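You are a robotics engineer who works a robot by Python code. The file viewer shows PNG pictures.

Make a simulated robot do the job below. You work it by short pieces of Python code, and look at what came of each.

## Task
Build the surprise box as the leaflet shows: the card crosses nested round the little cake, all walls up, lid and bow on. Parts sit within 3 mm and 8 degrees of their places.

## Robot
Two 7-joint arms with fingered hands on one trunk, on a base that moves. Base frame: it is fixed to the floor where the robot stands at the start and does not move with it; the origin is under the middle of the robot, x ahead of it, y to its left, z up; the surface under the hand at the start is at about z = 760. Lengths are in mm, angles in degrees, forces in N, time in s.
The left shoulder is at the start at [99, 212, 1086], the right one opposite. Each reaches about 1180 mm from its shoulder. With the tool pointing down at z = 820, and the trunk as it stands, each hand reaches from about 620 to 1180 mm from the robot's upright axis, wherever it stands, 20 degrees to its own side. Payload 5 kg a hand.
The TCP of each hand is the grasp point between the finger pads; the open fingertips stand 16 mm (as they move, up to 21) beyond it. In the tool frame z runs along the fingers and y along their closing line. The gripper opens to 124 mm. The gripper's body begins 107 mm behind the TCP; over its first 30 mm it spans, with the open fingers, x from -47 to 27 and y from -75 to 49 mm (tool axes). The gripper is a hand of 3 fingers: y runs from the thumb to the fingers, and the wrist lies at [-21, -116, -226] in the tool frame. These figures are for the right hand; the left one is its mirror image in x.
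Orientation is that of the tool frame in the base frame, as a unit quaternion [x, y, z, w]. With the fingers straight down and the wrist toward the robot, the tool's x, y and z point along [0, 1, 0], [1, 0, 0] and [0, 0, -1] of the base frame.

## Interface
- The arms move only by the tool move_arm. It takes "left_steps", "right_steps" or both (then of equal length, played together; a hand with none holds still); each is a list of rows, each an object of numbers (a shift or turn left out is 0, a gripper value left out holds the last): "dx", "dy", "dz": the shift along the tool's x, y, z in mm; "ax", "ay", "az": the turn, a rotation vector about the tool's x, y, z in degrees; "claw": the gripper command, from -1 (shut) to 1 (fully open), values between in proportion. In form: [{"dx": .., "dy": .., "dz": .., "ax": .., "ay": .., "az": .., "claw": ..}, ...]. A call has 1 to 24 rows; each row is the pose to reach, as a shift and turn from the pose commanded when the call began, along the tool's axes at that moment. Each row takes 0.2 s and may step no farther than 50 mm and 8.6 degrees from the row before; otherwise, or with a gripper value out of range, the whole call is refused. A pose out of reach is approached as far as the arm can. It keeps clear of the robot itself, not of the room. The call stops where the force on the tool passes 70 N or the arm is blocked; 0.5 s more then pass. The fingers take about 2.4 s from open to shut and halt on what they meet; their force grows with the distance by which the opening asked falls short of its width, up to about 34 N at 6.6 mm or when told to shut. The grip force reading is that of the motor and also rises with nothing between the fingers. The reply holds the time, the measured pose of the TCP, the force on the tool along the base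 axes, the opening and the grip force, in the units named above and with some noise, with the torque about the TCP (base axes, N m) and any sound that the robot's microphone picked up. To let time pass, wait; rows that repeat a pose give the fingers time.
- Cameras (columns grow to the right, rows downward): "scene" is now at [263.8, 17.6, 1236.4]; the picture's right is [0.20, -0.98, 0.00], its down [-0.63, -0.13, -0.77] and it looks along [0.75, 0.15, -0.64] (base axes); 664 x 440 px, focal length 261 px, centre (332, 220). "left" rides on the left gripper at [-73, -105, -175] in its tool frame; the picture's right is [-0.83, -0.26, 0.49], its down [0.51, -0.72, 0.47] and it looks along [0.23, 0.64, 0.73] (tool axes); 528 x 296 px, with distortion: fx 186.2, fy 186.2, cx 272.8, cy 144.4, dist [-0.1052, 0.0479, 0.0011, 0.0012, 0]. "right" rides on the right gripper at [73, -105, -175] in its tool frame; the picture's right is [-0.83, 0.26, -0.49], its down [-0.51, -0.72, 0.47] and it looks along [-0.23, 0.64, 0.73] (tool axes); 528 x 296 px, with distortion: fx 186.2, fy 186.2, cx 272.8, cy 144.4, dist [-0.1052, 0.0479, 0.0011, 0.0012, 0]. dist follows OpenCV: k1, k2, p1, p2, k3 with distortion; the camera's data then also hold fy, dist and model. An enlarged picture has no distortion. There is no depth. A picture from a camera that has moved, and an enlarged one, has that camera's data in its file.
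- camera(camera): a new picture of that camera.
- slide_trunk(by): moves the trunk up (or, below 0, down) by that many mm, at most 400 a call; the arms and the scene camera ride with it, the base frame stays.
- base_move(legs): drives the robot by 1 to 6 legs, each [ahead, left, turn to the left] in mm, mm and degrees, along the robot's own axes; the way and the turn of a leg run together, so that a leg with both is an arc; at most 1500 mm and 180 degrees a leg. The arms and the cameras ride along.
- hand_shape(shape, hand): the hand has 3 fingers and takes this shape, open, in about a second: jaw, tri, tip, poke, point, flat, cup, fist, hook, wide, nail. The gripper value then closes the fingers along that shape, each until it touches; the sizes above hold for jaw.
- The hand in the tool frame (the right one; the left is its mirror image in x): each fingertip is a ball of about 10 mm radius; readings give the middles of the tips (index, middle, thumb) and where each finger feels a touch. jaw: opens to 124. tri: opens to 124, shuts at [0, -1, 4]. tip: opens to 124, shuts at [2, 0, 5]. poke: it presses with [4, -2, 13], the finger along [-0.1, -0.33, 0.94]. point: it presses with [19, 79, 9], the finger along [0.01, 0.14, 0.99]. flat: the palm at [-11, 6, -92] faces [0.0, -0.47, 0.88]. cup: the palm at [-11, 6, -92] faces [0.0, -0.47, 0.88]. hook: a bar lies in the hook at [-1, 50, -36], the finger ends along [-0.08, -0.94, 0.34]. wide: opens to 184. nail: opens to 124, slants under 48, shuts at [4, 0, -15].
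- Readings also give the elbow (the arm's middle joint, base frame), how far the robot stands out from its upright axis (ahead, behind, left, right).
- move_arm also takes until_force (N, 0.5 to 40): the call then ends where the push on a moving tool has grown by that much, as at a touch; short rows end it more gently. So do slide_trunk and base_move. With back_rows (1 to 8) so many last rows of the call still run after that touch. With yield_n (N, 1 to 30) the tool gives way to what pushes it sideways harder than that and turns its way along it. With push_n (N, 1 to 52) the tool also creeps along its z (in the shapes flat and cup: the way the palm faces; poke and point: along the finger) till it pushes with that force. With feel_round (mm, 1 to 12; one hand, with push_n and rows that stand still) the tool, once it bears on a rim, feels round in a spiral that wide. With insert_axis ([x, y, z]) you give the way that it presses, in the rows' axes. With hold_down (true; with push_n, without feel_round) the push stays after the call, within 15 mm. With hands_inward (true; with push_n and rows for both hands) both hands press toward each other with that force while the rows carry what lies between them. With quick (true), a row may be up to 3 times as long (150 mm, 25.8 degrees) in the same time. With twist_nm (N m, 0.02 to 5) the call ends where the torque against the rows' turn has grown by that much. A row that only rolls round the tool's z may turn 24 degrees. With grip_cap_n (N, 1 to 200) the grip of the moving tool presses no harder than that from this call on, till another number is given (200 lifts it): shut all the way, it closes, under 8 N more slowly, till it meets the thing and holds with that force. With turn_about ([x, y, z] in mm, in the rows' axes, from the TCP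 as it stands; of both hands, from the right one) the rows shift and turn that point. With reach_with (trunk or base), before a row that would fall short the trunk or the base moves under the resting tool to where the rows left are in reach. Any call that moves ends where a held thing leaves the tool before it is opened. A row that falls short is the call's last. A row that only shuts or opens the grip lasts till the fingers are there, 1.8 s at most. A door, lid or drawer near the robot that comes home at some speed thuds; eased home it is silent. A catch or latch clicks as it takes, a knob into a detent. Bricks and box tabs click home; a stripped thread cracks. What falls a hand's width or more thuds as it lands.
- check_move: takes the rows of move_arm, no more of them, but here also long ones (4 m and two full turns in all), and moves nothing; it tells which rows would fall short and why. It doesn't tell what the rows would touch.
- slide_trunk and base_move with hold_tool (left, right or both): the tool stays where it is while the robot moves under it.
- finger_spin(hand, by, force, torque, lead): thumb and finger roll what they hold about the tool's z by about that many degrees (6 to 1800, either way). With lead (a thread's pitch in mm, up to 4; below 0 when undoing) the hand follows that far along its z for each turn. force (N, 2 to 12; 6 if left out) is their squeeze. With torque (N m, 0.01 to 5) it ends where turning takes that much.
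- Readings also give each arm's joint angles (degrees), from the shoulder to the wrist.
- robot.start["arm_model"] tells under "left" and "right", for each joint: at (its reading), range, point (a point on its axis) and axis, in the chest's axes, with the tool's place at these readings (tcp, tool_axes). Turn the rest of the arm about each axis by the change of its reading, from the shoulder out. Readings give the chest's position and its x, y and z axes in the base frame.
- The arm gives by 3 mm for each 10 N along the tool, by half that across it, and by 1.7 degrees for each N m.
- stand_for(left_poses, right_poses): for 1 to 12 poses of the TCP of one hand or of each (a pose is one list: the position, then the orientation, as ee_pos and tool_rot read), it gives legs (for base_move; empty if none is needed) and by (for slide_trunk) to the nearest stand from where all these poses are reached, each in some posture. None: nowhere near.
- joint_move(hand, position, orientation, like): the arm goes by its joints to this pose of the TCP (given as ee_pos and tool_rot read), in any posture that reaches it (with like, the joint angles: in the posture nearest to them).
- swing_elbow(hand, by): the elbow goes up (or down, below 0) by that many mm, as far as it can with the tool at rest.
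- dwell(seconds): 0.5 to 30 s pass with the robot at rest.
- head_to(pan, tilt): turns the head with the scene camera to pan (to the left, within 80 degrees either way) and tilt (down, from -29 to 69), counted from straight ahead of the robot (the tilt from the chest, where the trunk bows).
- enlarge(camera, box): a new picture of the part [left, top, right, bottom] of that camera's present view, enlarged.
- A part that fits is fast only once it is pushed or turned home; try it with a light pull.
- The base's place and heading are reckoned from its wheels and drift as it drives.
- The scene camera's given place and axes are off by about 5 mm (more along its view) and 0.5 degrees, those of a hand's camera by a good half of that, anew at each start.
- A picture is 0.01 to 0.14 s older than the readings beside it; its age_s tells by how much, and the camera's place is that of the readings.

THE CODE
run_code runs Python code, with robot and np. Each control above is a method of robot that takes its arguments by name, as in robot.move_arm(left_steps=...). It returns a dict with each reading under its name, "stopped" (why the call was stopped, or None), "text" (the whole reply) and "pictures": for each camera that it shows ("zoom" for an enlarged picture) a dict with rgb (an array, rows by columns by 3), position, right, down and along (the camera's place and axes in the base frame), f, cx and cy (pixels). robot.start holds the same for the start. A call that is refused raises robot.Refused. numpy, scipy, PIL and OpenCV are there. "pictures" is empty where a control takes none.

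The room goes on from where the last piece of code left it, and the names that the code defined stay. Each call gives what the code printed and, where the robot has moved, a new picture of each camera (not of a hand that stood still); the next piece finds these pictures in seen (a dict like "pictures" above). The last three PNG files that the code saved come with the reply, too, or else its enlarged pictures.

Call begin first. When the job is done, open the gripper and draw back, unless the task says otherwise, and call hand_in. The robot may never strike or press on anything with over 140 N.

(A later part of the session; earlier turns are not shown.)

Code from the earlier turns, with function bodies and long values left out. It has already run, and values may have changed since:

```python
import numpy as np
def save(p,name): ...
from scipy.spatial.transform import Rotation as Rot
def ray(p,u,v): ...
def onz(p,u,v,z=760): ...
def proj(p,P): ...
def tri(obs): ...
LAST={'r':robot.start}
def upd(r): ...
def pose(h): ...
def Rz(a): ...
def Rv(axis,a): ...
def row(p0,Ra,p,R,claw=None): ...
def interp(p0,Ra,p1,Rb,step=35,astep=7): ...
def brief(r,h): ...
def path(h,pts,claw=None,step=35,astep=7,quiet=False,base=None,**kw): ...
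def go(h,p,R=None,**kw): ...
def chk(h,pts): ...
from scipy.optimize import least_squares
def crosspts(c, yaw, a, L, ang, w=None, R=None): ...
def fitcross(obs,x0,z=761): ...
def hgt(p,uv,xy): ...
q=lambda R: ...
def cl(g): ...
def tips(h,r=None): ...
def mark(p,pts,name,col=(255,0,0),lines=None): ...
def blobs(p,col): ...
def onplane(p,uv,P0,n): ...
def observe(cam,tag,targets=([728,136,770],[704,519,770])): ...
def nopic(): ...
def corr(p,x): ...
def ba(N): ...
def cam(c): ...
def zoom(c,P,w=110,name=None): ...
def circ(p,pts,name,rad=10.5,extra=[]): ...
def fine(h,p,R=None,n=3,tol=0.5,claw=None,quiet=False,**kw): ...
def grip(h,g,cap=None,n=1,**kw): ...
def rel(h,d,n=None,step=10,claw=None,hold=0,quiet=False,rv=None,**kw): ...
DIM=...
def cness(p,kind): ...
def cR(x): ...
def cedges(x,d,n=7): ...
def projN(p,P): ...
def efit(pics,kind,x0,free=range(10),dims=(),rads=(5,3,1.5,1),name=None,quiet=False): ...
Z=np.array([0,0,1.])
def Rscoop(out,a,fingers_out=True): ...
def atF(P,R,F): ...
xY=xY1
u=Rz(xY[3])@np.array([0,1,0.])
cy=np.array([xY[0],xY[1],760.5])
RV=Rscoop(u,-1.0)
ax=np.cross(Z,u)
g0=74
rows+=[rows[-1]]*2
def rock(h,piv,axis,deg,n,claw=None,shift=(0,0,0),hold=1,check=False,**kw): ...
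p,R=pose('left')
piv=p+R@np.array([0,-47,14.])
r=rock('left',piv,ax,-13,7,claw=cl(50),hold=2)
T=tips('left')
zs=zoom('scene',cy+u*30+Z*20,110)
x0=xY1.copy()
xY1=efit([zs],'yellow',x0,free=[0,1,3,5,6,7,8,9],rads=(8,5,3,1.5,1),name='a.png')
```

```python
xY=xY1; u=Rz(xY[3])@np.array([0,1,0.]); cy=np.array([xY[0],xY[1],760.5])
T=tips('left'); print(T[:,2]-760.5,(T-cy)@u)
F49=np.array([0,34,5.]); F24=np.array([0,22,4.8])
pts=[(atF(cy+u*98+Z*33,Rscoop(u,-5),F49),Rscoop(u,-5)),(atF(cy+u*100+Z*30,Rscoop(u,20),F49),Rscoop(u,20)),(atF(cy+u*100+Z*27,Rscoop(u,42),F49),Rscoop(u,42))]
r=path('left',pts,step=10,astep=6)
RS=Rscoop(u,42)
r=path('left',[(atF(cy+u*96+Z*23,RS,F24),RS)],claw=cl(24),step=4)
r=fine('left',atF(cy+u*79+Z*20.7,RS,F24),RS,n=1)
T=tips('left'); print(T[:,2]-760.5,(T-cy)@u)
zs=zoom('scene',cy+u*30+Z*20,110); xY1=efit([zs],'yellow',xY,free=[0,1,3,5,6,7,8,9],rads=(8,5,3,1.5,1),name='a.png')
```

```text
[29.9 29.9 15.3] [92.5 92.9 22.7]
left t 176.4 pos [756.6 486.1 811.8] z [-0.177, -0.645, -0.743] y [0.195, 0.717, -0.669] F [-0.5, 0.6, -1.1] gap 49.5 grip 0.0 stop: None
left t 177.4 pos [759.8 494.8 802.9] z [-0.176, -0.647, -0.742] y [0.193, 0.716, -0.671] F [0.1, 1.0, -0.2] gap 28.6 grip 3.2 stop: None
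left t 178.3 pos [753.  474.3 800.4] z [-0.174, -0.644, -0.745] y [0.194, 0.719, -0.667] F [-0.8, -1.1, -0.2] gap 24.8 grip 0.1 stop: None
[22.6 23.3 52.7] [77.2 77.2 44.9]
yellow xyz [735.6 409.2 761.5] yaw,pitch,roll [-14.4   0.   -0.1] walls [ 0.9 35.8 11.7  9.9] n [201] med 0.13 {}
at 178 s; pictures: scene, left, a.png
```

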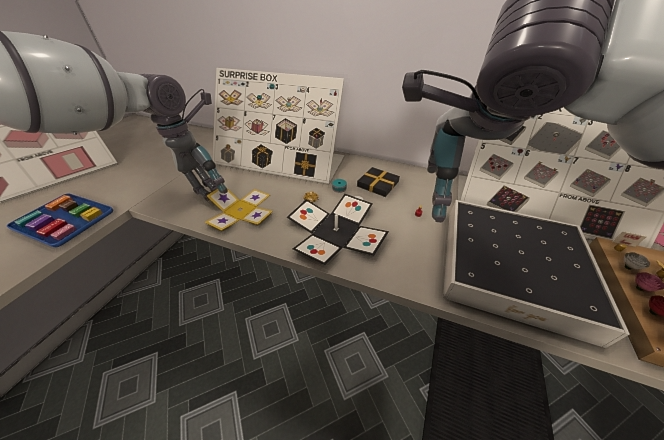

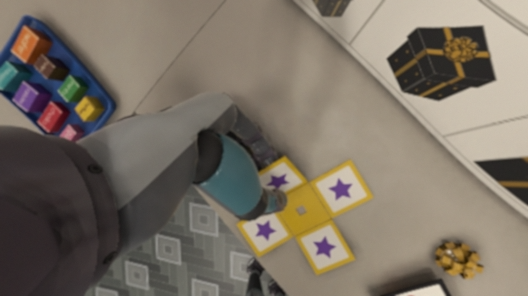

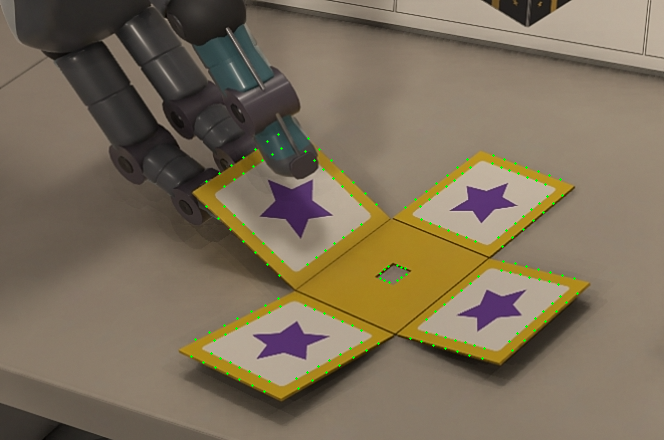

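```python
r=grip('left',0,cap=8,n=3); print(r['left_fingertips'])
zs=zoom('scene',cy+u*20+Z*20,110); x0=xY1.copy(); x0[7]=45; xY1=efit([zs],'yellow',x0,free=[0,1,3,5,6,7,8,9],rads=(8,5,3,1.5,1),name='a.png')
r=rel('left',[0,0,15],step=3,hold=2)
zs=zoom('scene',cy+u*20+Z*25,110); zl=zoom('left',cy+Z*10,200); x0=xY1.copy(); x0[2]+=10
xY2=efit([zs,zl],'yellow',x0,rads=(8,5,3,1.5,1),name='b.png')
```

```text
left t 180.1 pos [752.9 474.3 800.5] z [-0.174, -0.645, -0.744] y [0.194, 0.718, -0.668] F [-0.9, 0.8, -0.8] gap 0.0 grip 8.2 stop: None
   > left_touch: [[-8.0, -1.2, 4.7], [16.2, 0.9, 3.5], [-1.4, -2.2, 3.9]]
[[-9.0, 6.3, 4.6], [14.3, 8.8, 5.5], [0.4, -10.9, 3.2]]
yellow xyz [737.5 405.1 761.5] yaw,pitch,roll [-16.8   0.    3.7] walls [ 7.3 31.6  0.7  9.4] n [154] med 0.26 {}
left t 181.6 pos [751.6 475.  815.2] z [-0.174, -0.644, -0.745] y [0.194, 0.719, -0.667] F [0.3, -0.5, -0.1] gap 0.0 grip 8.3 stop: None
   > left_touch: [[-7.7, -1.4, 4.8], [16.1, -0.3, 3.1], [-1.0, -1.6, 3.8]]
yellow xyz [735.2 405.2 771.6] yaw,pitch,roll [-17.   -4.5   9.2] walls [ 0.8 35.4 11.3  9.8] n [201, 183] med 0.19 {}
at 182 s; pictures: scene, left, a.png, b.png
```

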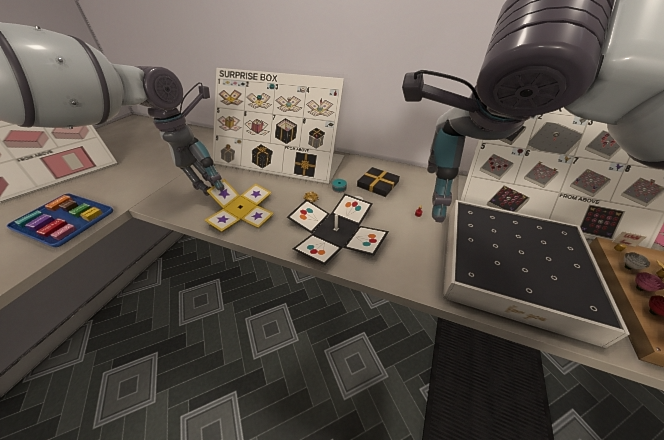

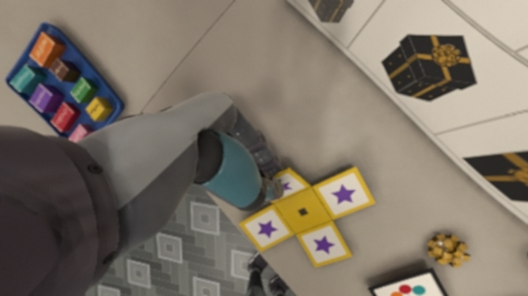

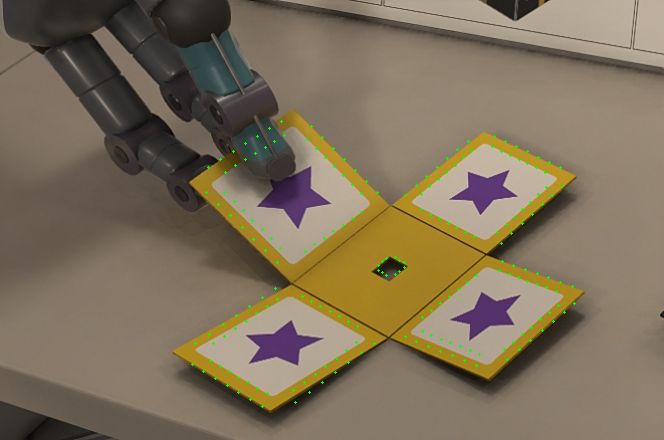

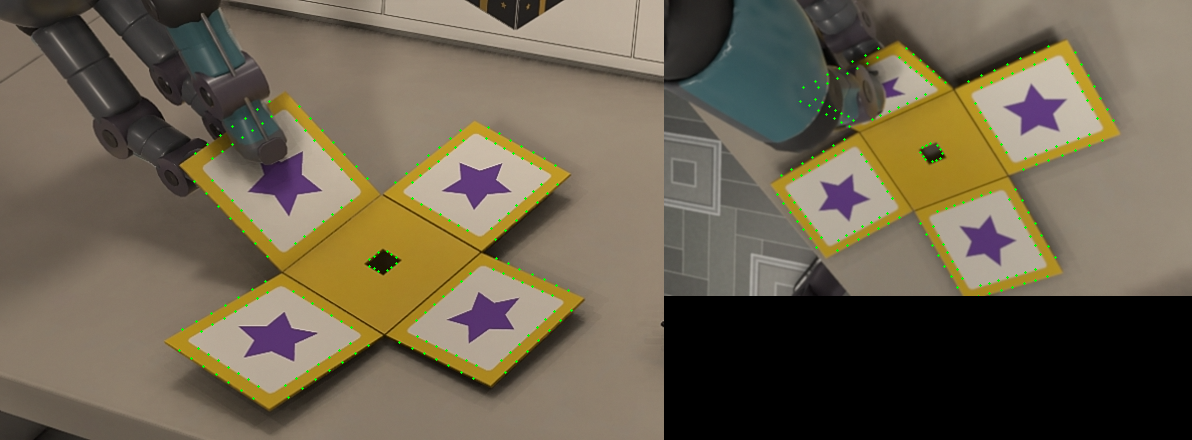

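```python
r=rel('left',[0,0,25],step=5,hold=1)
def measure(kind,x0,cams=('scene',),name=None,ws=(120,240),**kw):
    pics=[zoom(c,np.array(x0[:3])+Z*5,ws[0] if c=='scene' else ws[1]) for c in cams]
    return efit(pics,kind,x0,name=name,**kw)
def moved(x,pa,pb):
    Q=pb[1]@pa[1].T; y=np.array(x,float); y[:3]=pb[0]+Q@(x[:3]-pa[0]); y[3:6]=Rot.from_matrix(Q@cR(x)).as_euler('ZYX',degrees=True); return y
x0=xY2.copy(); x0[2]+=25
xY3=measure('yellow',x0,('scene','left'))
def align(h,x,c,yaw,pitch=0,roll=0):
    p,R=pose(h); Q=cR([0,0,0,yaw,pitch,roll])@cR(x).T
    return np.array(c,float)+Q@(p-x[:3]),Q@R
pa=pose('left'); p,R=align('left',xY3,xY3[:3],-16.3); r=go('left',p,R,step=10,astep=3)
xY3=measure('yellow',moved(xY3,pa,pose('left')),('scene','left'))
upd(robot.dwell(seconds=10))
xY3=measure('yellow',xY3,('scene','left'),name='a.png')
```

```text
left t 183.3 pos [753.  474.6 840.5] z [-0.174, -0.644, -0.745] y [0.194, 0.719, -0.667] F [-1.4, -0.3, -0.6] gap 0.0 grip 7.7 stop: None
   > left_touch: [[-8.4, -1.0, 5.4], [16.7, -0.2, 3.6], [-1.3, -2.0, 2.9]]
yellow xyz [734.9 405.8 796.7] yaw,pitch,roll [-17.   -4.4  10.4] walls [ 0.6 34.2 11.4  9.7] n [201, 180] med 0.22 {}
left t 184.6 pos [756.3 479.6 827.4] z [-0.255, -0.748, -0.612] y [0.101, 0.609, -0.786] F [0.2, -0.9, -0.7] gap 0.0 grip 8.0 stop: None
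   > left_touch: [[-8.1, -1.5, 5.2], [15.8, 0.4, 5.8], [-0.9, -2.3, 2.4]]
yellow xyz [735.5 406.6 790.6] yaw,pitch,roll [-16.1   0.1   8.5] walls [ 0.5 28.1 11.4  9.7] n [199, 179] med 0.27 {}
yellow xyz [734.2 406.9 789.8] yaw,pitch,roll [-16.6   0.9   9.1] walls [ 0.3 27.6 11.4  9.6] n [201, 178] med 0.22 {}
at 195 s; pictures: scene, left, a.png
```

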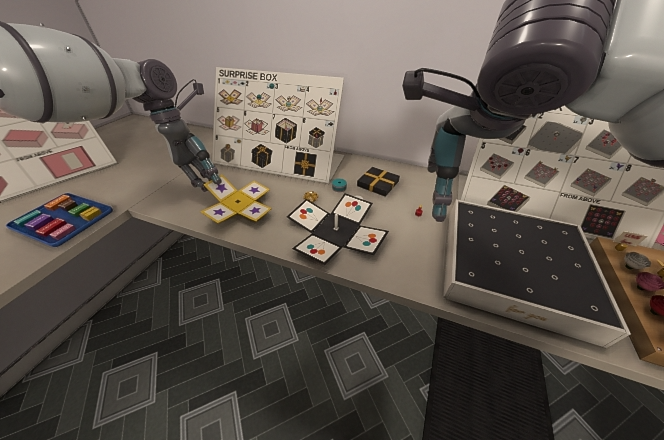

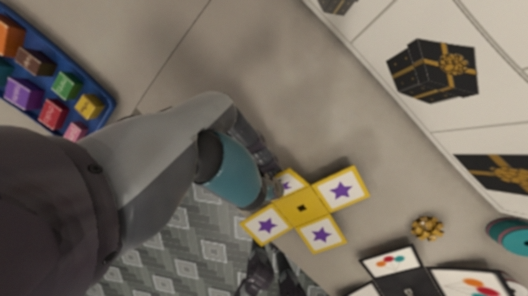

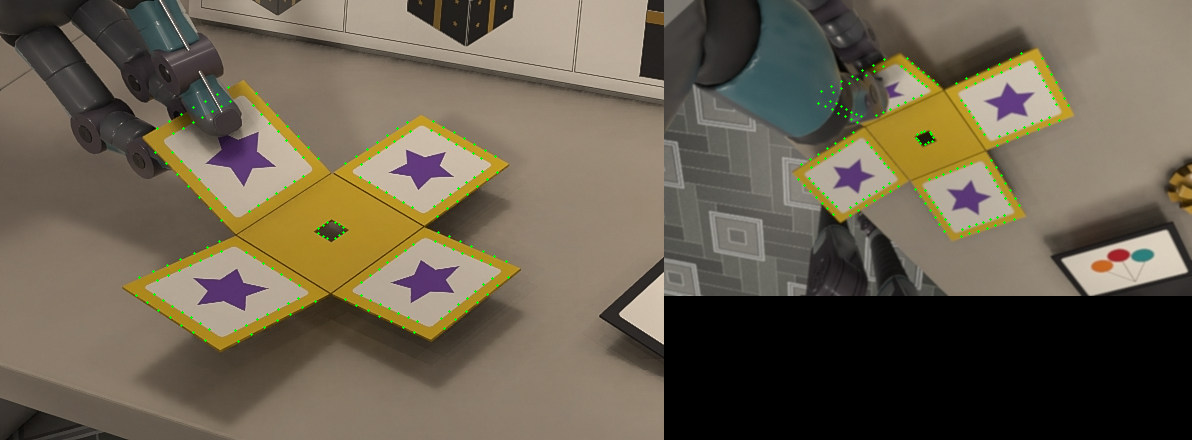

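```python
yawT=-16.3; u=Rz(yawT)@np.array([0,1,0.]); v=Rz(yawT)@np.array([1,0,0.]); cy=np.array([750,450,760.5])
p,R=pose('left'); M=cR(xY3); 
# pose of the held wall in the tool frame
def wallframe(x,k,kind):
    d=DIM[kind]; Q=cR(x)@Rz(90*k); t=np.radians(x[6+k]); e=Q@np.array([np.cos(t),0,np.sin(t)]); s=Q[:,1]
    return x[:3]+Q[:,0]*d['a']/2, np.array([e,s,np.cross(e,s)]).T
def hold_rel(h,x,k,kind):
    p,R=pose(h); o,W=wallframe(x,k,kind); return R.T@(o-p),R.T@W
def hand_for(x,k,kind,rel_):
    o,W=wallframe(np.array(x,float),k,kind); R=W@rel_[1].T; return o-R@rel_[0],R
HR=hold_rel('left',xY3,1,'yellow'); print(HR[0],np.round(HR[1],2))
xt=np.array([750,450,762,yawT,0,0,0,50,11,10.])
p1,R1=hand_for(xt,1,'yellow',HR); print(p1)
r=go('left',p1+Z*35,R1,step=15,astep=4)
r=go('left',p1,R1,step=4,until_force=3)
x1=measure('yellow',xt,rads=(8,5,3,1.5,1))
r=rock('left',cy+v*30.4+Z*1,u,20,7)
x0=xt.copy(); x0[4]=20; x0[6]=20; x0[2]+=10.4; x0[:2]+=v[:2]*1.8
x2=measure('yellow',x0,rads=(8,5,3,1.5,1),name='a.png')
```

```text
[-1.1 -2.2 56.2] [[ 0.   1.   0.1]
 [ 0.   0.1 -1. ]
 [-1.   0.  -0. ]]
[768.8 514.7 804.4]
left t 195.9 pos [768.5 517.8 840.1] z [-0.19, -0.598, -0.779] y [0.153, 0.766, -0.625] F [-0.2, 0.9, -0.6] gap 0.0 grip 8.5 stop: None
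   > left_touch: [[-8.2, -1.4, 4.9], [16.3, 0.1, 3.7], [-1.5, -2.2, 3.4]]
left t 198.1 pos [769.5 512.5 803.5] z [-0.198, -0.598, -0.777] y [0.158, 0.763, -0.627] F [0.2, 0.1, -0.7] gap 0.0 grip 8.6 stop: None
   > left_touch: [[-7.2, -1.0, 4.9], [14.3, 0.4, 4.5], [-1.3, -1.9, 4.2]]
yellow xyz [749.2 442.9 763.9] yaw,pitch,roll [-16.1  -0.1   4.7] walls [ 0.4 38.3 11.4 12.4] n [201] med 0.15 {}
left t 200.2 pos [784.6 507.8 810.6] z [-0.452, -0.521, -0.724] y [-0.043, 0.823, -0.566] F [-0.1, 0.0, -0.6] gap 0.0 grip 7.6 stop: None
   > left_touch: [[-7.1, -1.1, 4.8], [15.0, 0.4, 5.1], [-0.4, -1.9, 4.0]]
yellow xyz [751.9 441.4 773.5] yaw,pitch,roll [-16.   19.3   3.8] walls [19.2 39.6 11.1 12.3] n [182] med 0.11 {}
at 200 s; pictures: scene, left, a.png
```

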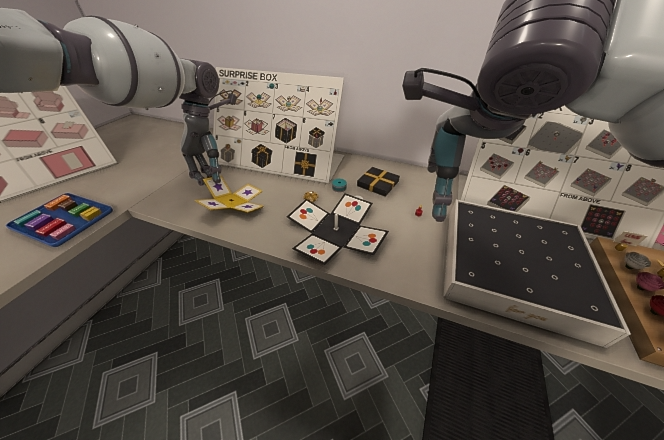

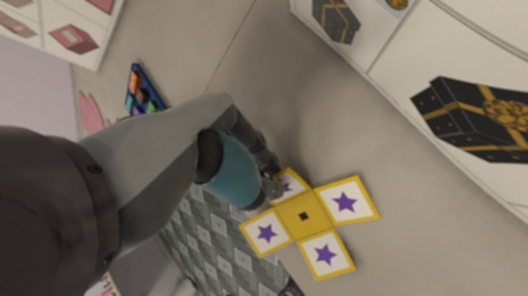

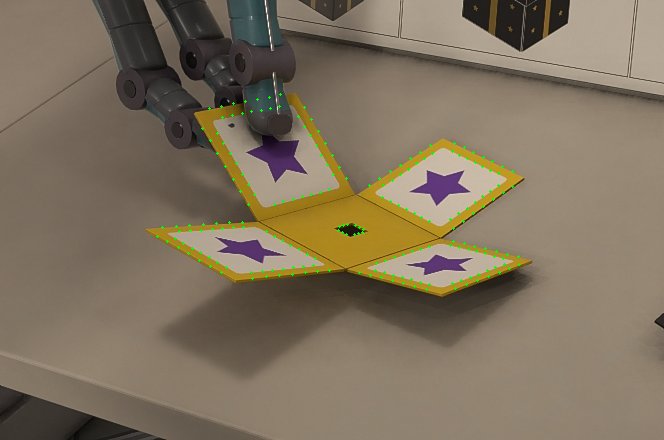

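```python
r=rock('left',cy+v*30.4+Z*1,u,-20,7)
x1=measure('yellow',[749.2,442.9,763.9,-16.1,0,4.7,19,39,11,12],rads=(8,5,3,1.5,1))
c=np.array([x1[0],x1[1],760.5])
r=rock('left',c-v*30.4+Z*1,u,-55,14)
if r:
    print(r['left_elbow'],r['left_joint angles'])
    x0=x1.copy(); x0[4]=-55; x0[8]=55; x0[2]+=30.4*np.sin(np.radians(55)); x0[:2]-=v[:2]*30.4*(1-np.cos(np.radians(55)))
    x2=measure('yellow',x0,rads=(8,5,3,1.5,1),name='a.png')
```

```text
left t 202.0 pos [769.  513.5 803.5] z [-0.202, -0.596, -0.777] y [0.159, 0.763, -0.626] F [-0.1, -0.5, -0.2] gap 0.0 grip 8.2 stop: None
   > left_touch: [[-7.6, -1.2, 4.9], [15.1, -0.1, 1.9], [-1.3, -2.1, 3.6]]
yellow xyz [747.8 444.3 763.9] yaw,pitch,roll [-16.1   1.3   3.6] walls [19.3 40.1 11.3 12.4] n [200] med 0.13 {}
left t 205.4 pos [722.  524.4 809.9] z [0.422, -0.777, -0.467] y [0.676, 0.613, -0.409] F [-0.2, 0.8, 0.1] gap 0.0 grip 7.7 stop: None
   > left_touch: [[-7.8, -1.6, 3.4], [14.8, 1.6, 3.1], [-1.0, -2.2, 3.9]]
[112.8, 690.8, 1059.2] [-19.8, 86.8, 41.2, 104.4, 95.8, -24.8, 79.3]
yellow xyz [732.  446.4 787. ] yaw,pitch,roll [-17.2 -53.2   3.1] walls [18.9 41.5 53.3 12.4] n [202] med 0.13 {}
at 205 s; pictures: scene, left, a.png
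```

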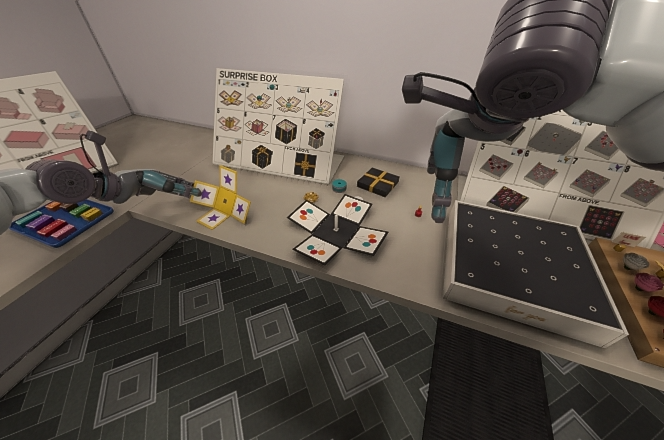

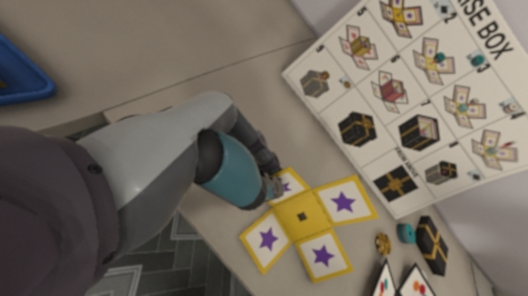

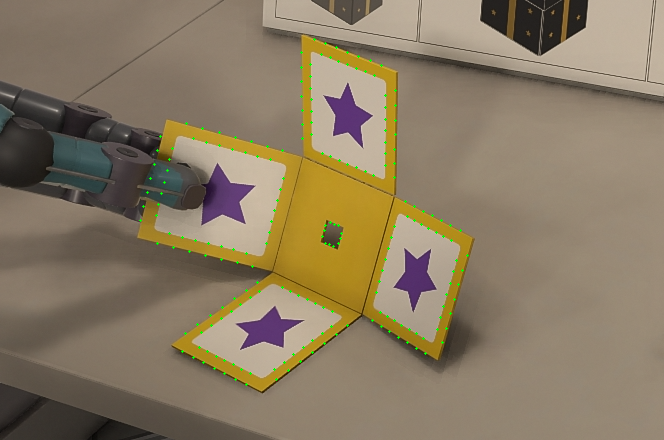

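```python
r=rock('left',c-v*30.4+Z*1,u,55,14)
x1=measure('yellow',[747.8,444.3,763.9,-16.1,1,3.6,19,41,53,12],rads=(8,5,3,1.5,1))
HR=hold_rel('left',x1,1,'yellow')
xt=np.array([x1[0],x1[1],761.2,yawT,0,0,19,56,53,12]); p1,R1=hand_for(xt,1,'yellow',HR)
r=go('left',p1,R1,step=3,astep=3)
x1=measure('yellow',xt,rads=(8,5,3,1.5,1))
r=grip('left',30,cap=200)
p,R=pose('left'); r=rel('left',-R[:,2]*45,step=10)
xY=measure('yellow',x1,rads=(5,3,1.5,1),name='a.png')
```

```text
left t 208.9 pos [767.7 512.2 804.1] z [-0.197, -0.593, -0.781] y [0.152, 0.768, -0.622] F [0.2, -0.8, -0.1] gap 0.0 grip 8.0 stop: None
   > left_touch: [[-8.4, -0.6, 3.6], [16.6, 0.6, 3.9], [-0.6, -0.9, 3.8]]
yellow xyz [747.2 444.3 763.1] yaw,pitch,roll [-17.1  -0.5   4.1] walls [19.3 40.5 52.6 12.3] n [187] med 0.18 {}
left t 210.1 pos [765.5 504.4 806. ] z [-0.151, -0.435, -0.887] y [0.172, 0.872, -0.457] F [0.0, -0.7, -0.4] gap 0.0 grip 7.9 stop: None
   > left_touch: [[-8.3, -1.0, 3.3], [16.9, 1.6, 3.3], [-1.6, -2.2, 3.6]]
yellow xyz [747.3 442.4 761.3] yaw,pitch,roll [-16.5  -0.2   1.9] walls [19.2 52.3 51.7 12. ] n [188] med 0.14 {}
left t 211.6 pos [765.4 504.2 806.3] z [-0.153, -0.437, -0.886] y [0.17, 0.872, -0.459] F [0.0, 0.2, 0.7] gap 29.9 grip 0.1 stop: None
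left t 213.0 pos [769.6 523.7 847.5] z [-0.153, -0.437, -0.886] y [0.17, 0.872, -0.459] F [0.0, -0.1, 0.2] gap 30.1 grip 0.1 stop: None
yellow xyz [747.4 441.9 760.2] yaw,pitch,roll [-16.1  -0.1  -0.3] walls [19.2 52.7 51.9 11.9] n [199] med 0.16 {}
at 213 s; pictures: scene, left, a.png
```

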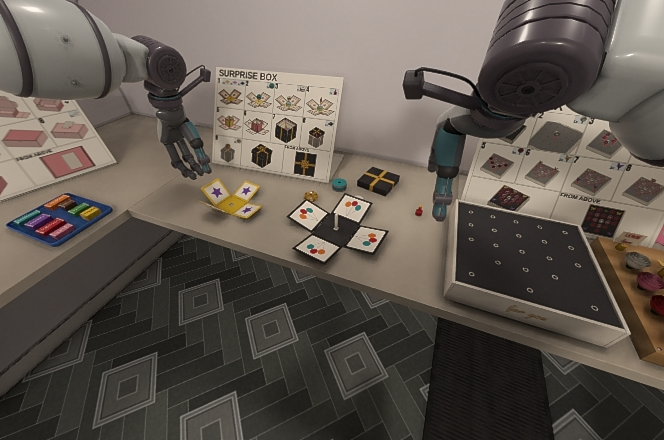

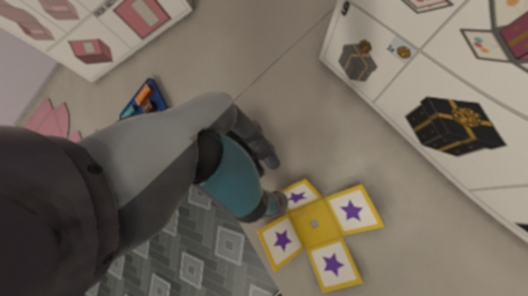

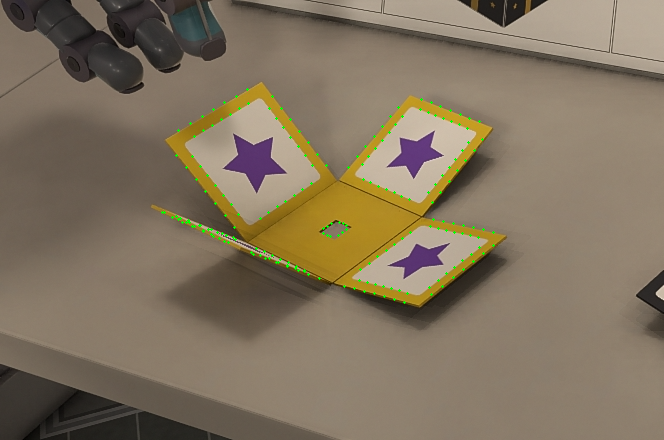

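```python
TZ=760.5
def flat(x): y=np.array(x,float); y[2]=761.5; y[4]=y[5]=0; return y
FREE=[0,1,3,6,7,8,9]
def trick_in(h,x,k,kind,fout,a0=-1.5,rin=None,high=90):
    d=DIM[kind]; out=Rz(x[3]+90*k)@np.array([1,0,0.]); c=np.array([x[0],x[1],TZ])
    rin=d['a']/2-16 if rin is None else rin
    rout=d['a']/2+d['L']*np.cos(np.radians(x[6+k]))+16
    g=rout-rin-20; R=Rscoop(out,a0,fout); mid=c+out*(rin+rout)/2
    p,_=pose(h); zt=max(p[2],TZ+high)
    chk_=robot.check_move(**{h+'_steps':[row(*pose(h),[mid[0],mid[1],zt],R),row(*pose(h),mid+Z*15,R)]})['text']
    if 'every row is in reach' not in chk_: print(chk_); return None
    path(h,[([p[0],p[1],zt],None),([mid[0],mid[1],zt],R)],claw=cl(g),grip_cap_n=200,quiet=True)
    go(h,mid+Z*45,R,step=20,quiet=True); fine(h,mid+Z*28,R,n=2,quiet=True)
    r=rel(h,[0,0,-18],step=2,until_force=1.5)
    T=tips(h); print('h',T[:,2]-TZ,'r',(T-c)@out)
    return dict(h=h,out=out,c=c,g=g,fout=fout,k=k,kind=kind,x=np.array(x))
def trick_move(S,deg,g1,n,push=2.0,comp=True):
    h=S['h']; p,R=pose(h); r=LAST['r']; F=np.array(r[h+'_fingertips']); piv=p+R@((F[2] if S['fout'] else F[:2].mean(0))*[0,1,1])
    ax=np.cross(S['out'],Z); g0=r[h+'_finger_gap']; rows=[]; sg=1 if S['fout'] else -1
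    for i in range(1,n+1):
        Q=Rv(ax,deg*i/n); g=g0+(g1-g0)*i/n; R2=Q@R
        rows.append(row(p,R,piv+Q@(p-piv)-(sg*R2[:,1]*(g0-g)/2 if comp else 0),R2,cl(g)))
    rows+=[rows[-1]]*2
    kw=dict(push_n=push) if push else {}
    r=upd(robot.move_arm(**{h+'_steps':rows},grip_cap_n=3,**kw)); brief(r,h)
    T=tips(h); print('h',T[:,2]-TZ,'r',(T-S['c'])@S['out'],r.get(h+'_mean force'))
    return r
xY=measure('yellow',flat(xY),free=FREE)
S=trick_in('left',xY,3,'yellow',False,a0=-1.0)
circ(zoom('scene',S['c']+S['out']*40+Z*20,110),tips('left'),'a.png')
```

```text
yellow xyz [746.  440.4 761.5] yaw,pitch,roll [-15.7   0.    0. ] walls [19.2 53.  51.9 11.9] n [198] med 0.19 {}
left t 219.1 pos [730.3 381.9 777.8] z [-0.004, -0.016, -1.0] y [0.264, 0.964, -0.016] F [-0.6, -0.4, 0.5] gap 71.7 grip 0.1 stop: stopped in row 7 (left hand): the force on the tool changed by as much as was asked; the commanded pose now lies on the row's line, as far along as the tool got
h [11.5 11.4 14.5] r [ 15.   15.  108.1]
at 219 s; pictures: scene, left, a.png
```

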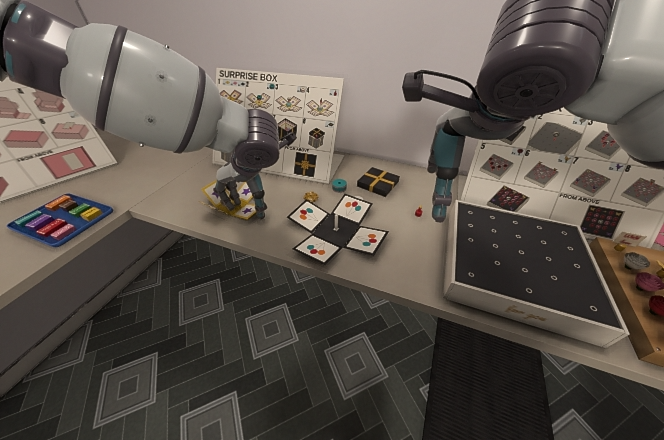

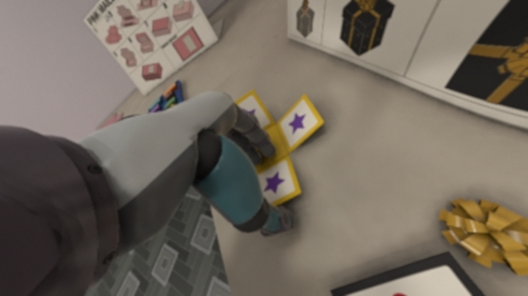

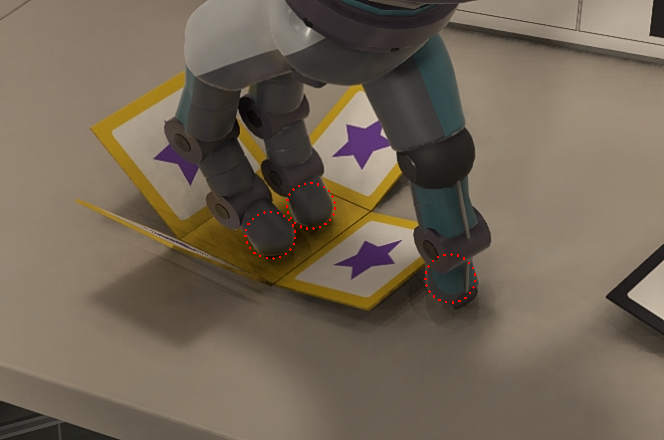

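```python
r=rel('left',[0,0,-1.5],n=1,hold=1)
r=trick_move(S,0,61,3,push=None)
r=trick_move(S,-14,50,7,push=2.5,comp=False)
x0=xY.copy(); x0[9]=30
x1=measure('yellow',x0,free=FREE,rads=(8,5,3,1.5,1),name='a.png')
```

```text
left t 219.8 pos [730.1 382.6 778. ] z [-0.004, -0.016, -1.0] y [0.264, 0.964, -0.016] F [0.3, 0.8, 1.8] gap 72.3 grip 0.1 stop: None
   > left_touch: [[-13.1, 49.0, 16.5], [15.0, 45.1, 16.3], -]
left t 221.3 pos [731.7 388.3 778. ] z [-0.004, -0.014, -1.0] y [0.264, 0.965, -0.014] F [0.1, 0.7, 2.3] gap 63.7 grip 3.2 stop: None
   > left_touch: [[-13.3, 45.5, 16.4], -, [-0.3, -32.8, 4.5]]
h [12.6 12.  14. ] r [11.8 13.3 95.9] [0.25, -1.02, 2.76]
left t 223.6 pos [730.5 385.7 785.1] z [0.06, 0.211, -0.976] y [0.257, 0.941, 0.219] F [0.0, -0.9, 3.3] gap 50.7 grip 0.1 stop: None
   > left_touch: [-, -, [-5.2, -40.1, 16.3]]
h [28.8 26.8 14.4] r [22.  22.  90.6] [-0.6, -1.77, 6.01]
yellow xyz [748.2 449.8 761.5] yaw,pitch,roll [-17.3   0.    0. ] walls [20.5 50.1 51.6 11. ] n [127] med 0.21 {}
at 224 s; pictures: scene, left, a.png
```

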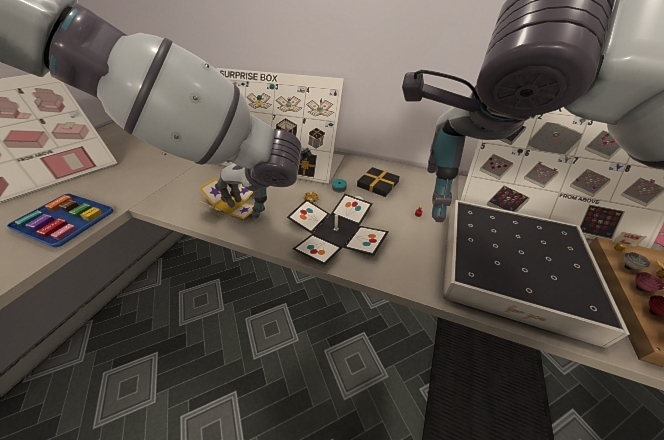

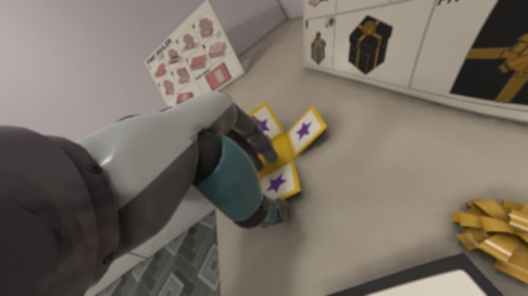

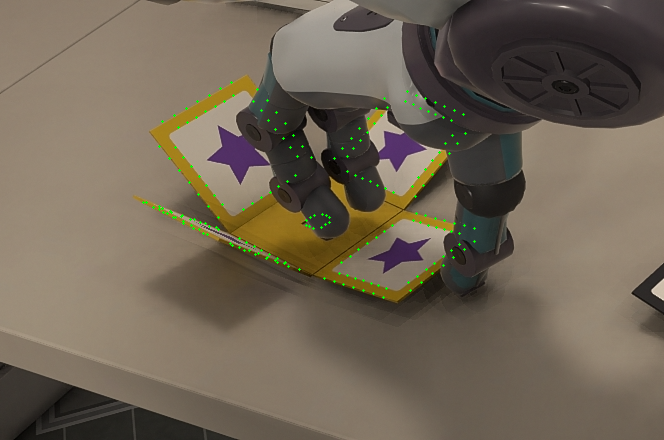

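```python
r=rel('left',[0,0,70],step=10)
xY=measure('yellow',x1,free=FREE,rads=(5,3,1.5,1))
S=trick_in('left',xY,3,'yellow',False,a0=-1.0)
r=rel('left',[0,0,-1.5],n=1,hold=1)
r=trick_move(S,0,61,3,push=None)
r=trick_move(S,14,50,7,push=2.5,comp=False)
x0=xY.copy(); x0[9]=30
x1=measure('yellow',x0,free=FREE,rads=(8,5,3,1.5,1),name='a.png')
```

```text
left t 225.5 pos [732.  384.5 852. ] z [0.061, 0.214, -0.975] y [0.256, 0.941, 0.223] F [0.7, 0.0, -0.7] gap 50.9 grip 0.1 stop: None
yellow xyz [748.  449.8 761.5] yaw,pitch,roll [-16.7   0.    0. ] walls [19.3 53.2 51.9 10.1] n [179] med 0.19 {}
left t 231.7 pos [730.4 395.2 778. ] z [-0.008, -0.015, -1.0] y [0.281, 0.96, -0.017] F [-0.6, 0.7, 0.9] gap 73.1 grip 0.0 stop: stopped in row 7 (left hand): the force on the tool changed by as much as was asked; the commanded pose now lies on the row's line, as far along as the tool got
h [11.2 12.3 15.8] r [ 10.8  11.6 105.8]
left t 232.5 pos [730.5 393.6 777.9] z [-0.004, -0.012, -1.0] y [0.285, 0.958, -0.012] F [-0.1, 1.3, 2.2] gap 73.0 grip 0.1 stop: None
   > left_touch: [[-14.2, 49.8, 16.8], [9.9, 44.6, 16.2], -]
left t 233.7 pos [731.6 397.3 778.3] z [-0.002, -0.012, -1.0] y [0.285, 0.958, -0.012] F [0.6, -1.3, 2.5] gap 64.7 grip 2.8 stop: None
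   > left_touch: [[-14.4, 45.0, 15.6], -, [-0.3, -33.5, 5.2]]
h [12.7 12.1 15.6] r [12.8 13.2 97.9] [-0.36, -0.84, 2.83]
left t 236.0 pos [733.7 402.  787. ] z [-0.075, -0.244, -0.967] y [0.272, 0.928, -0.255] F [-1.1, -1.4, 0.7] gap 55.0 grip 2.8 stop: None
   > left_touch: [[-14.7, 38.1, 15.9], -, [0.7, -28.6, 6.2]]
h [11.8 12.8 32.6] r [16.6 15.4 88.1] [-0.01, -0.26, 3.39]
yellow xyz [750.  454.3 761.5] yaw,pitch,roll [-18.8   0.    0. ] walls [18.6 52.4 51.8 25.6] n [122] med 0.19 {}
at 236 s; pictures: scene, left, a.png
```

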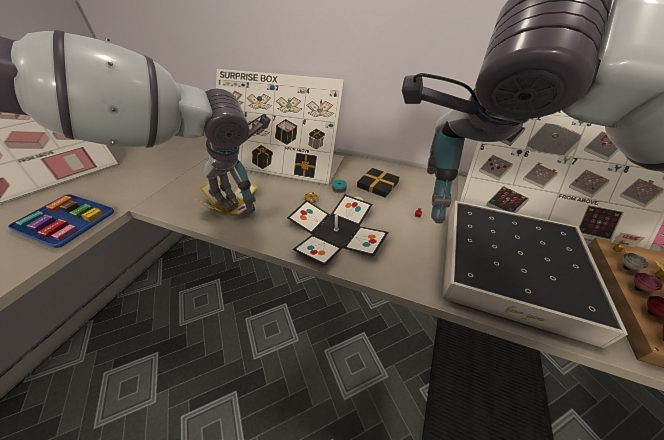

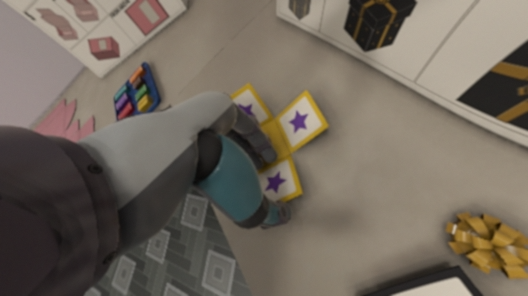

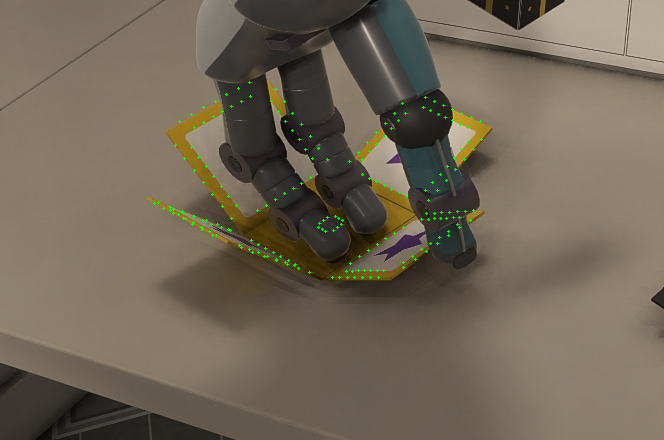

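```python
r=trick_move(S,0,64,2,push=None)
r=trick_move(S,-9,64,4,push=None)
r=trick_move(S,0,24,10,push=2.5)
x0=x1.copy(); x0[9]=45
x1=measure('yellow',x0,free=FREE,rads=(8,5,3,1.5,1),name='a.png')
```

```text
left t 237.1 pos [731.9 397.2 788. ] z [-0.075, -0.244, -0.967] y [0.272, 0.928, -0.255] F [0.8, -0.6, 2.8] gap 63.7 grip 0.1 stop: None
   > left_touch: [[-12.5, 44.5, 14.8], -, -]
h [11.2 11.7 35.6] r [15.5 16.2 97.3] [-0.04, -0.91, 1.73]
left t 238.5 pos [731.  395.4 781.5] z [-0.022, -0.094, -0.995] y [0.286, 0.953, -0.096] F [1.7, -0.6, 3.1] gap 64.2 grip 0.1 stop: None
   > left_touch: [[-12.3, 45.1, 16.1], [14.8, 39.5, 16.1], -]
h [11.3 11.9 22.2] r [ 15.5  15.8 100. ] [0.08, -0.32, 2.88]
left t 241.4 pos [737.  416.3 779.1] z [-0.025, -0.091, -0.996] y [0.284, 0.954, -0.095] F [0.5, -1.0, 1.6] gap 39.2 grip 3.2 stop: None
   > left_touch: [[-14.3, 29.9, 15.9], -, -]
h [12.7 11.3 17.9] r [ 7.4  7.  65.1] [-0.04, -0.38, 3.16]
yellow xyz [753.  463.2 761.5] yaw,pitch,roll [-17.5   0.    0. ] walls [18.  55.9 52.2 39.3] n [98] med 0.18 {}
at 242 s; pictures: scene, left, a.png
```

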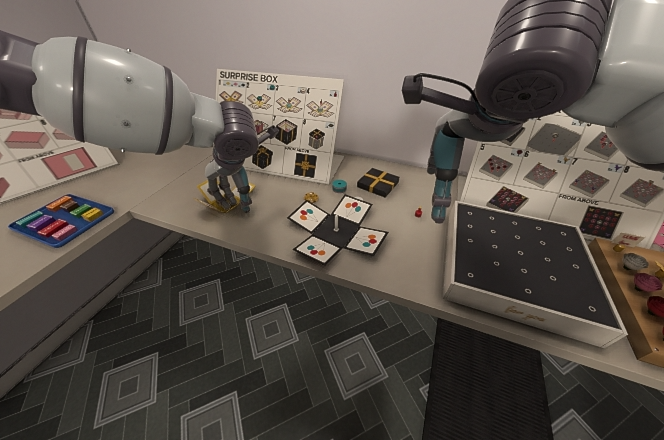

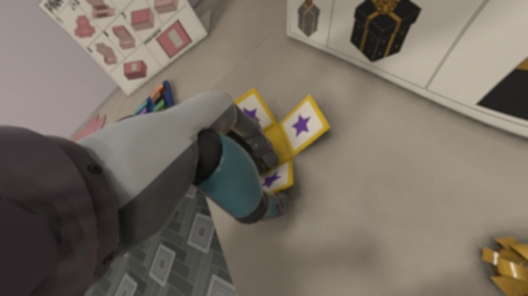

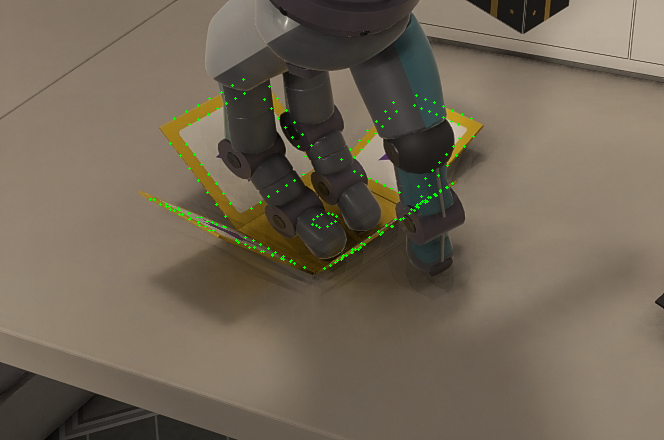

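```python
r=grip('left',20,cap=5,n=4); T=tips('left'); print('h',T[:,2]-TZ,'r',(T-S['c'])@S['out'])
x0=x1.copy(); x0[9]=50
x1=measure('yellow',x0,free=FREE,rads=(8,5,3,1.5,1),name='a.png')
```

```text
left t 242.5 pos [736.9 415.9 779. ] z [-0.032, -0.092, -0.995] y [0.288, 0.953, -0.097] F [1.1, 0.0, 1.3] gap 35.0 grip 4.9 stop: None
   > left_touch: [-, [17.6, 23.9, 15.7], [-1.1, -23.9, -20.5]]
h [12.7 10.7 18.5] r [10.6  9.3 59.6]
yellow xyz [752.3 462.6 761.5] yaw,pitch,roll [-16.7   0.    0. ] walls [18.3 54.1 52.3 43.4] n [94] med 0.16 {}
at 243 s; pictures: scene, left, a.png
```

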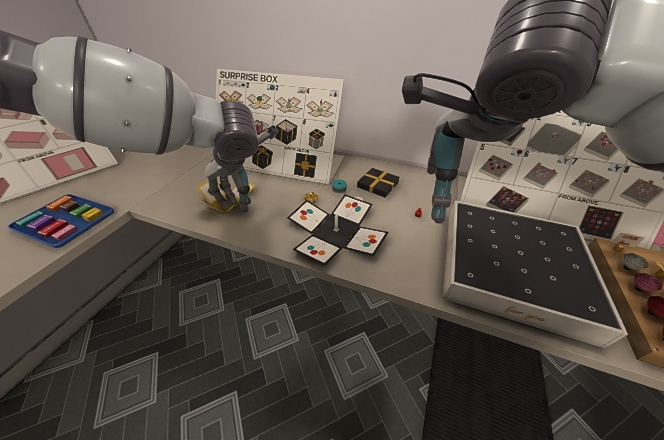

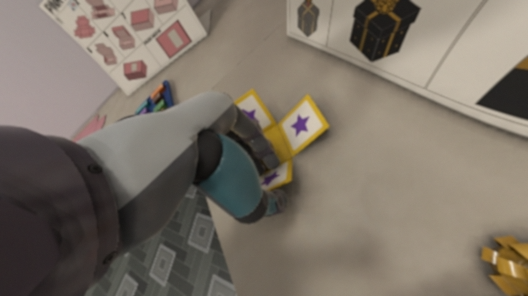

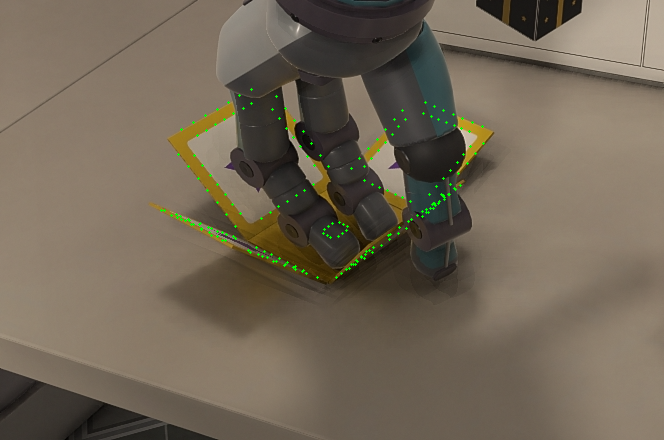

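```python
r=trick_move(S,8,27,4,push=2.5,comp=False)
r=rel('left',[0,0,3],n=1); r=grip('left',56,cap=200)
p,R=pose('left'); r=rel('left',Z*75,step=10)
x0=x1.copy(); x0[9]=52
xY=measure('yellow',x0,free=FREE,rads=(8,5,3,1.5,1),name='a.png')
```

```text
left t 244.1 pos [737.7 416.4 781.8] z [-0.066, -0.227, -0.972] y [0.283, 0.93, -0.236] F [1.0, 2.2, 4.9] gap 33.2 grip 2.8 stop: None
   > left_touch: [[-12.8, 26.6, 16.5], [15.1, 22.5, 14.9], [-0.9, -25.1, -22.0]]
h [10.3 10.9 24.9] r [12.4 11.3 60.2] [0.46, 0.8, 3.97]
left t 244.9 pos [738.  415.5 783.4] z [-0.068, -0.231, -0.971] y [0.281, 0.929, -0.241] F [0.0, -0.6, 0.6] gap 31.4 grip 3.3 stop: None
left t 246.1 pos [737.4 416.1 785.9] z [-0.066, -0.229, -0.971] y [0.285, 0.928, -0.238] F [-0.6, -0.4, 2.3] gap 55.4 grip 0.1 stop: None
   > left_touch: [[-12.0, 39.3, 16.2], -, -]
left t 248.1 pos [738.2 415.3 858.4] z [-0.066, -0.231, -0.971] y [0.279, 0.93, -0.24] F [-0.3, 0.4, 0.0] gap 56.6 grip 0.1 stop: None
yellow xyz [752.7 467.6 761.5] yaw,pitch,roll [-15.   0.   0.] walls [18.9 53.2 52.6 48.1] n [132] med 0.16 {}
at 248 s; pictures: scene, left, a.png
```

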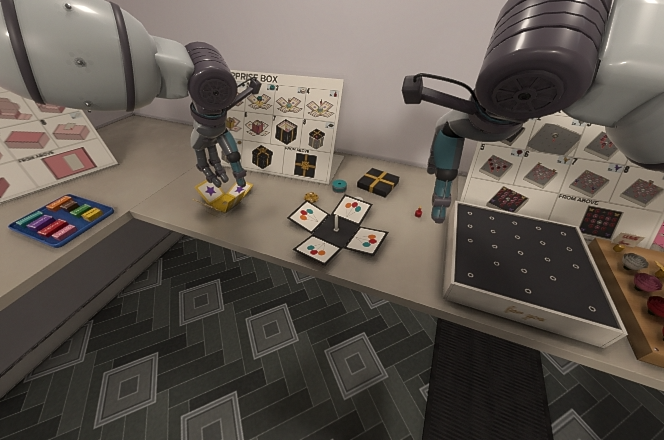

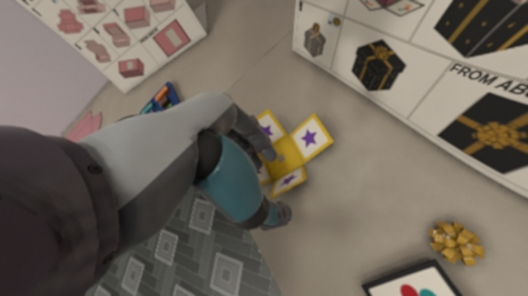

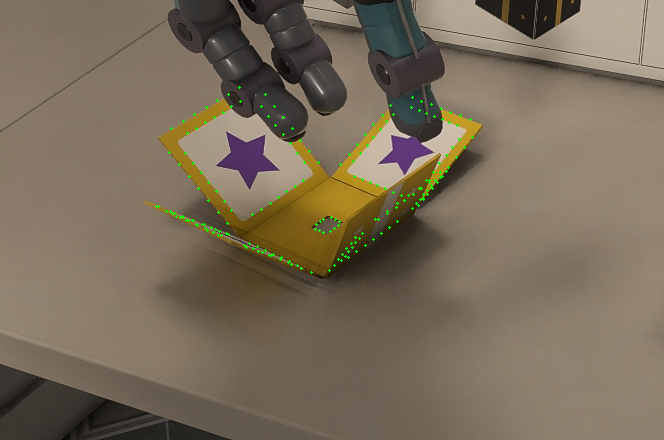

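```python
zs=zoom('scene',xY[:3]+Z*5,120)
def wallang(p,x,k,kind,**uv):
    d=DIM[kind]
    def f(t):
        ang=np.array(x[6:]); ang[k]=t[0]; P=crosspts(np.array(x[:3]),x[3],d['a'],d['L'],ang,d['w'])
        return np.concatenate([proj(p,P['w%d%s'%(k,n)])-q_ for n,q_ in uv.items()])
    s=least_squares(f,[60.]); return s.x[0].round(1),np.abs(s.fun).max().round(1)
print(wallang(zs,xY,3,'yellow',a=(346,236),b=(438,157)))
xY[9]=wallang(zs,xY,3,'yellow',a=(346,236),b=(438,157))[0]
S=trick_in('left',xY,0,'yellow',True,a0=-3.0,high=110)
circ(zoom('scene',S['c']+S['out']*30+Z*20,110),tips('left'),'a.png')
```

```text
(np.float64(55.6), np.float64(15.7))
left t 256.9 pos [811.9 454.8 779. ] z [0.045, -0.016, -0.999] y [0.964, -0.262, 0.048] F [-0.1, 0.0, -0.5] gap 69.9 grip 0.0 stop: stopped in row 6 (left hand): the force on the tool changed by as much as was asked; the commanded pose now lies on the row's line, as far along as the tool got
h [15.8 16.1 13. ] r [105.6 106.1  15.4]
at 257 s; pictures: scene, left, a.png
```

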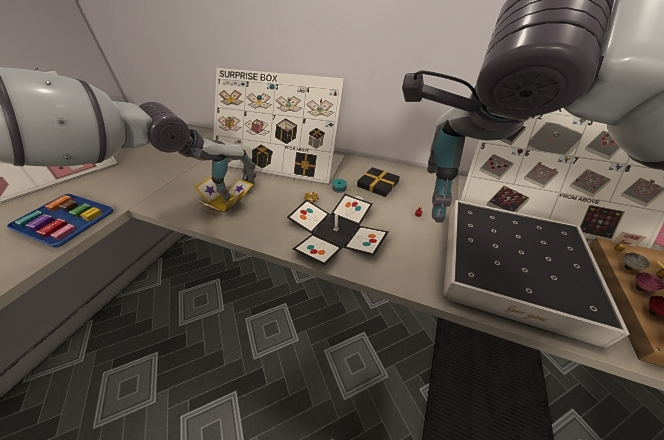

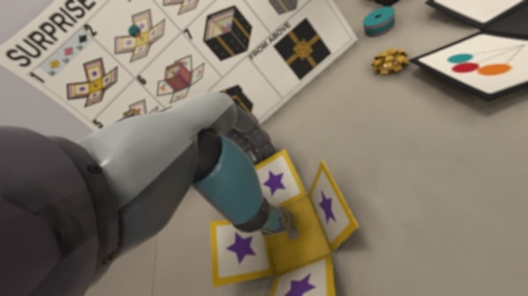

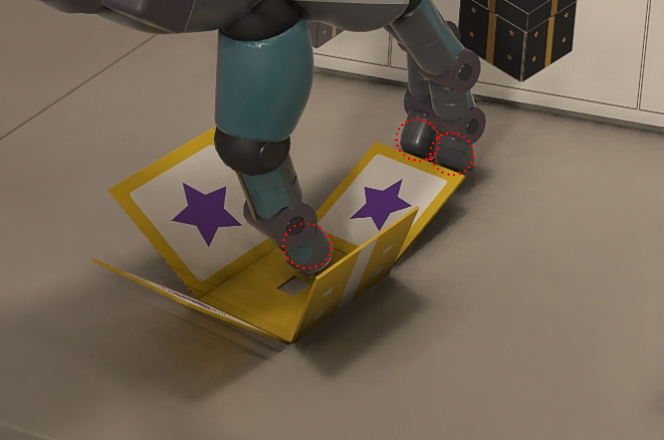

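```python
r=rel('left',[0,0,-1.5],n=1,hold=1)
r=trick_move(S,0,58,3,push=None)
r=trick_move(S,12,42,7,push=2.5,comp=True)
x0=xY.copy(); x0[6]=40
x1=measure('yellow',x0,free=FREE[:-1],rads=(8,5,3,1.5,1),name='a.png')
```

```text
left t 257.4 pos [811.7 454.6 778.8] z [0.045, -0.016, -0.999] y [0.964, -0.262, 0.048] F [0.3, 0.1, 2.9] gap 69.9 grip 0.0 stop: None
   > left_touch: [-, -, [-6.0, -52.0, 16.1]]
left t 258.9 pos [805.5 457.7 779.2] z [0.045, -0.016, -0.999] y [0.964, -0.262, 0.048] F [0.2, -0.2, 0.5] gap 57.4 grip 2.5 stop: None
h [16.  15.8 13.2] r [92.9 93.7 16.5] [0.13, 0.08, 0.28]
left t 261.2 pos [796.4 459.2 785.2] z [0.241, -0.073, -0.968] y [0.935, -0.251, 0.252] F [-0.8, 1.1, 3.1] gap 40.3 grip 1.4 stop: None
   > left_touch: [[-9.2, 31.2, -14.0], -, [-4.7, -31.1, 16.0]]
h [27.7 27.6 14.7] r [75.4 74.6 20.2] [-0.7, 0.48, 4.77]
yellow xyz [750.2 468.5 761.5] yaw,pitch,roll [-16.   0.   0.] walls [48.4 52.5 52.9 55.6] n [124] med 0.18 {}
at 261 s; pictures: scene, left, a.png
```

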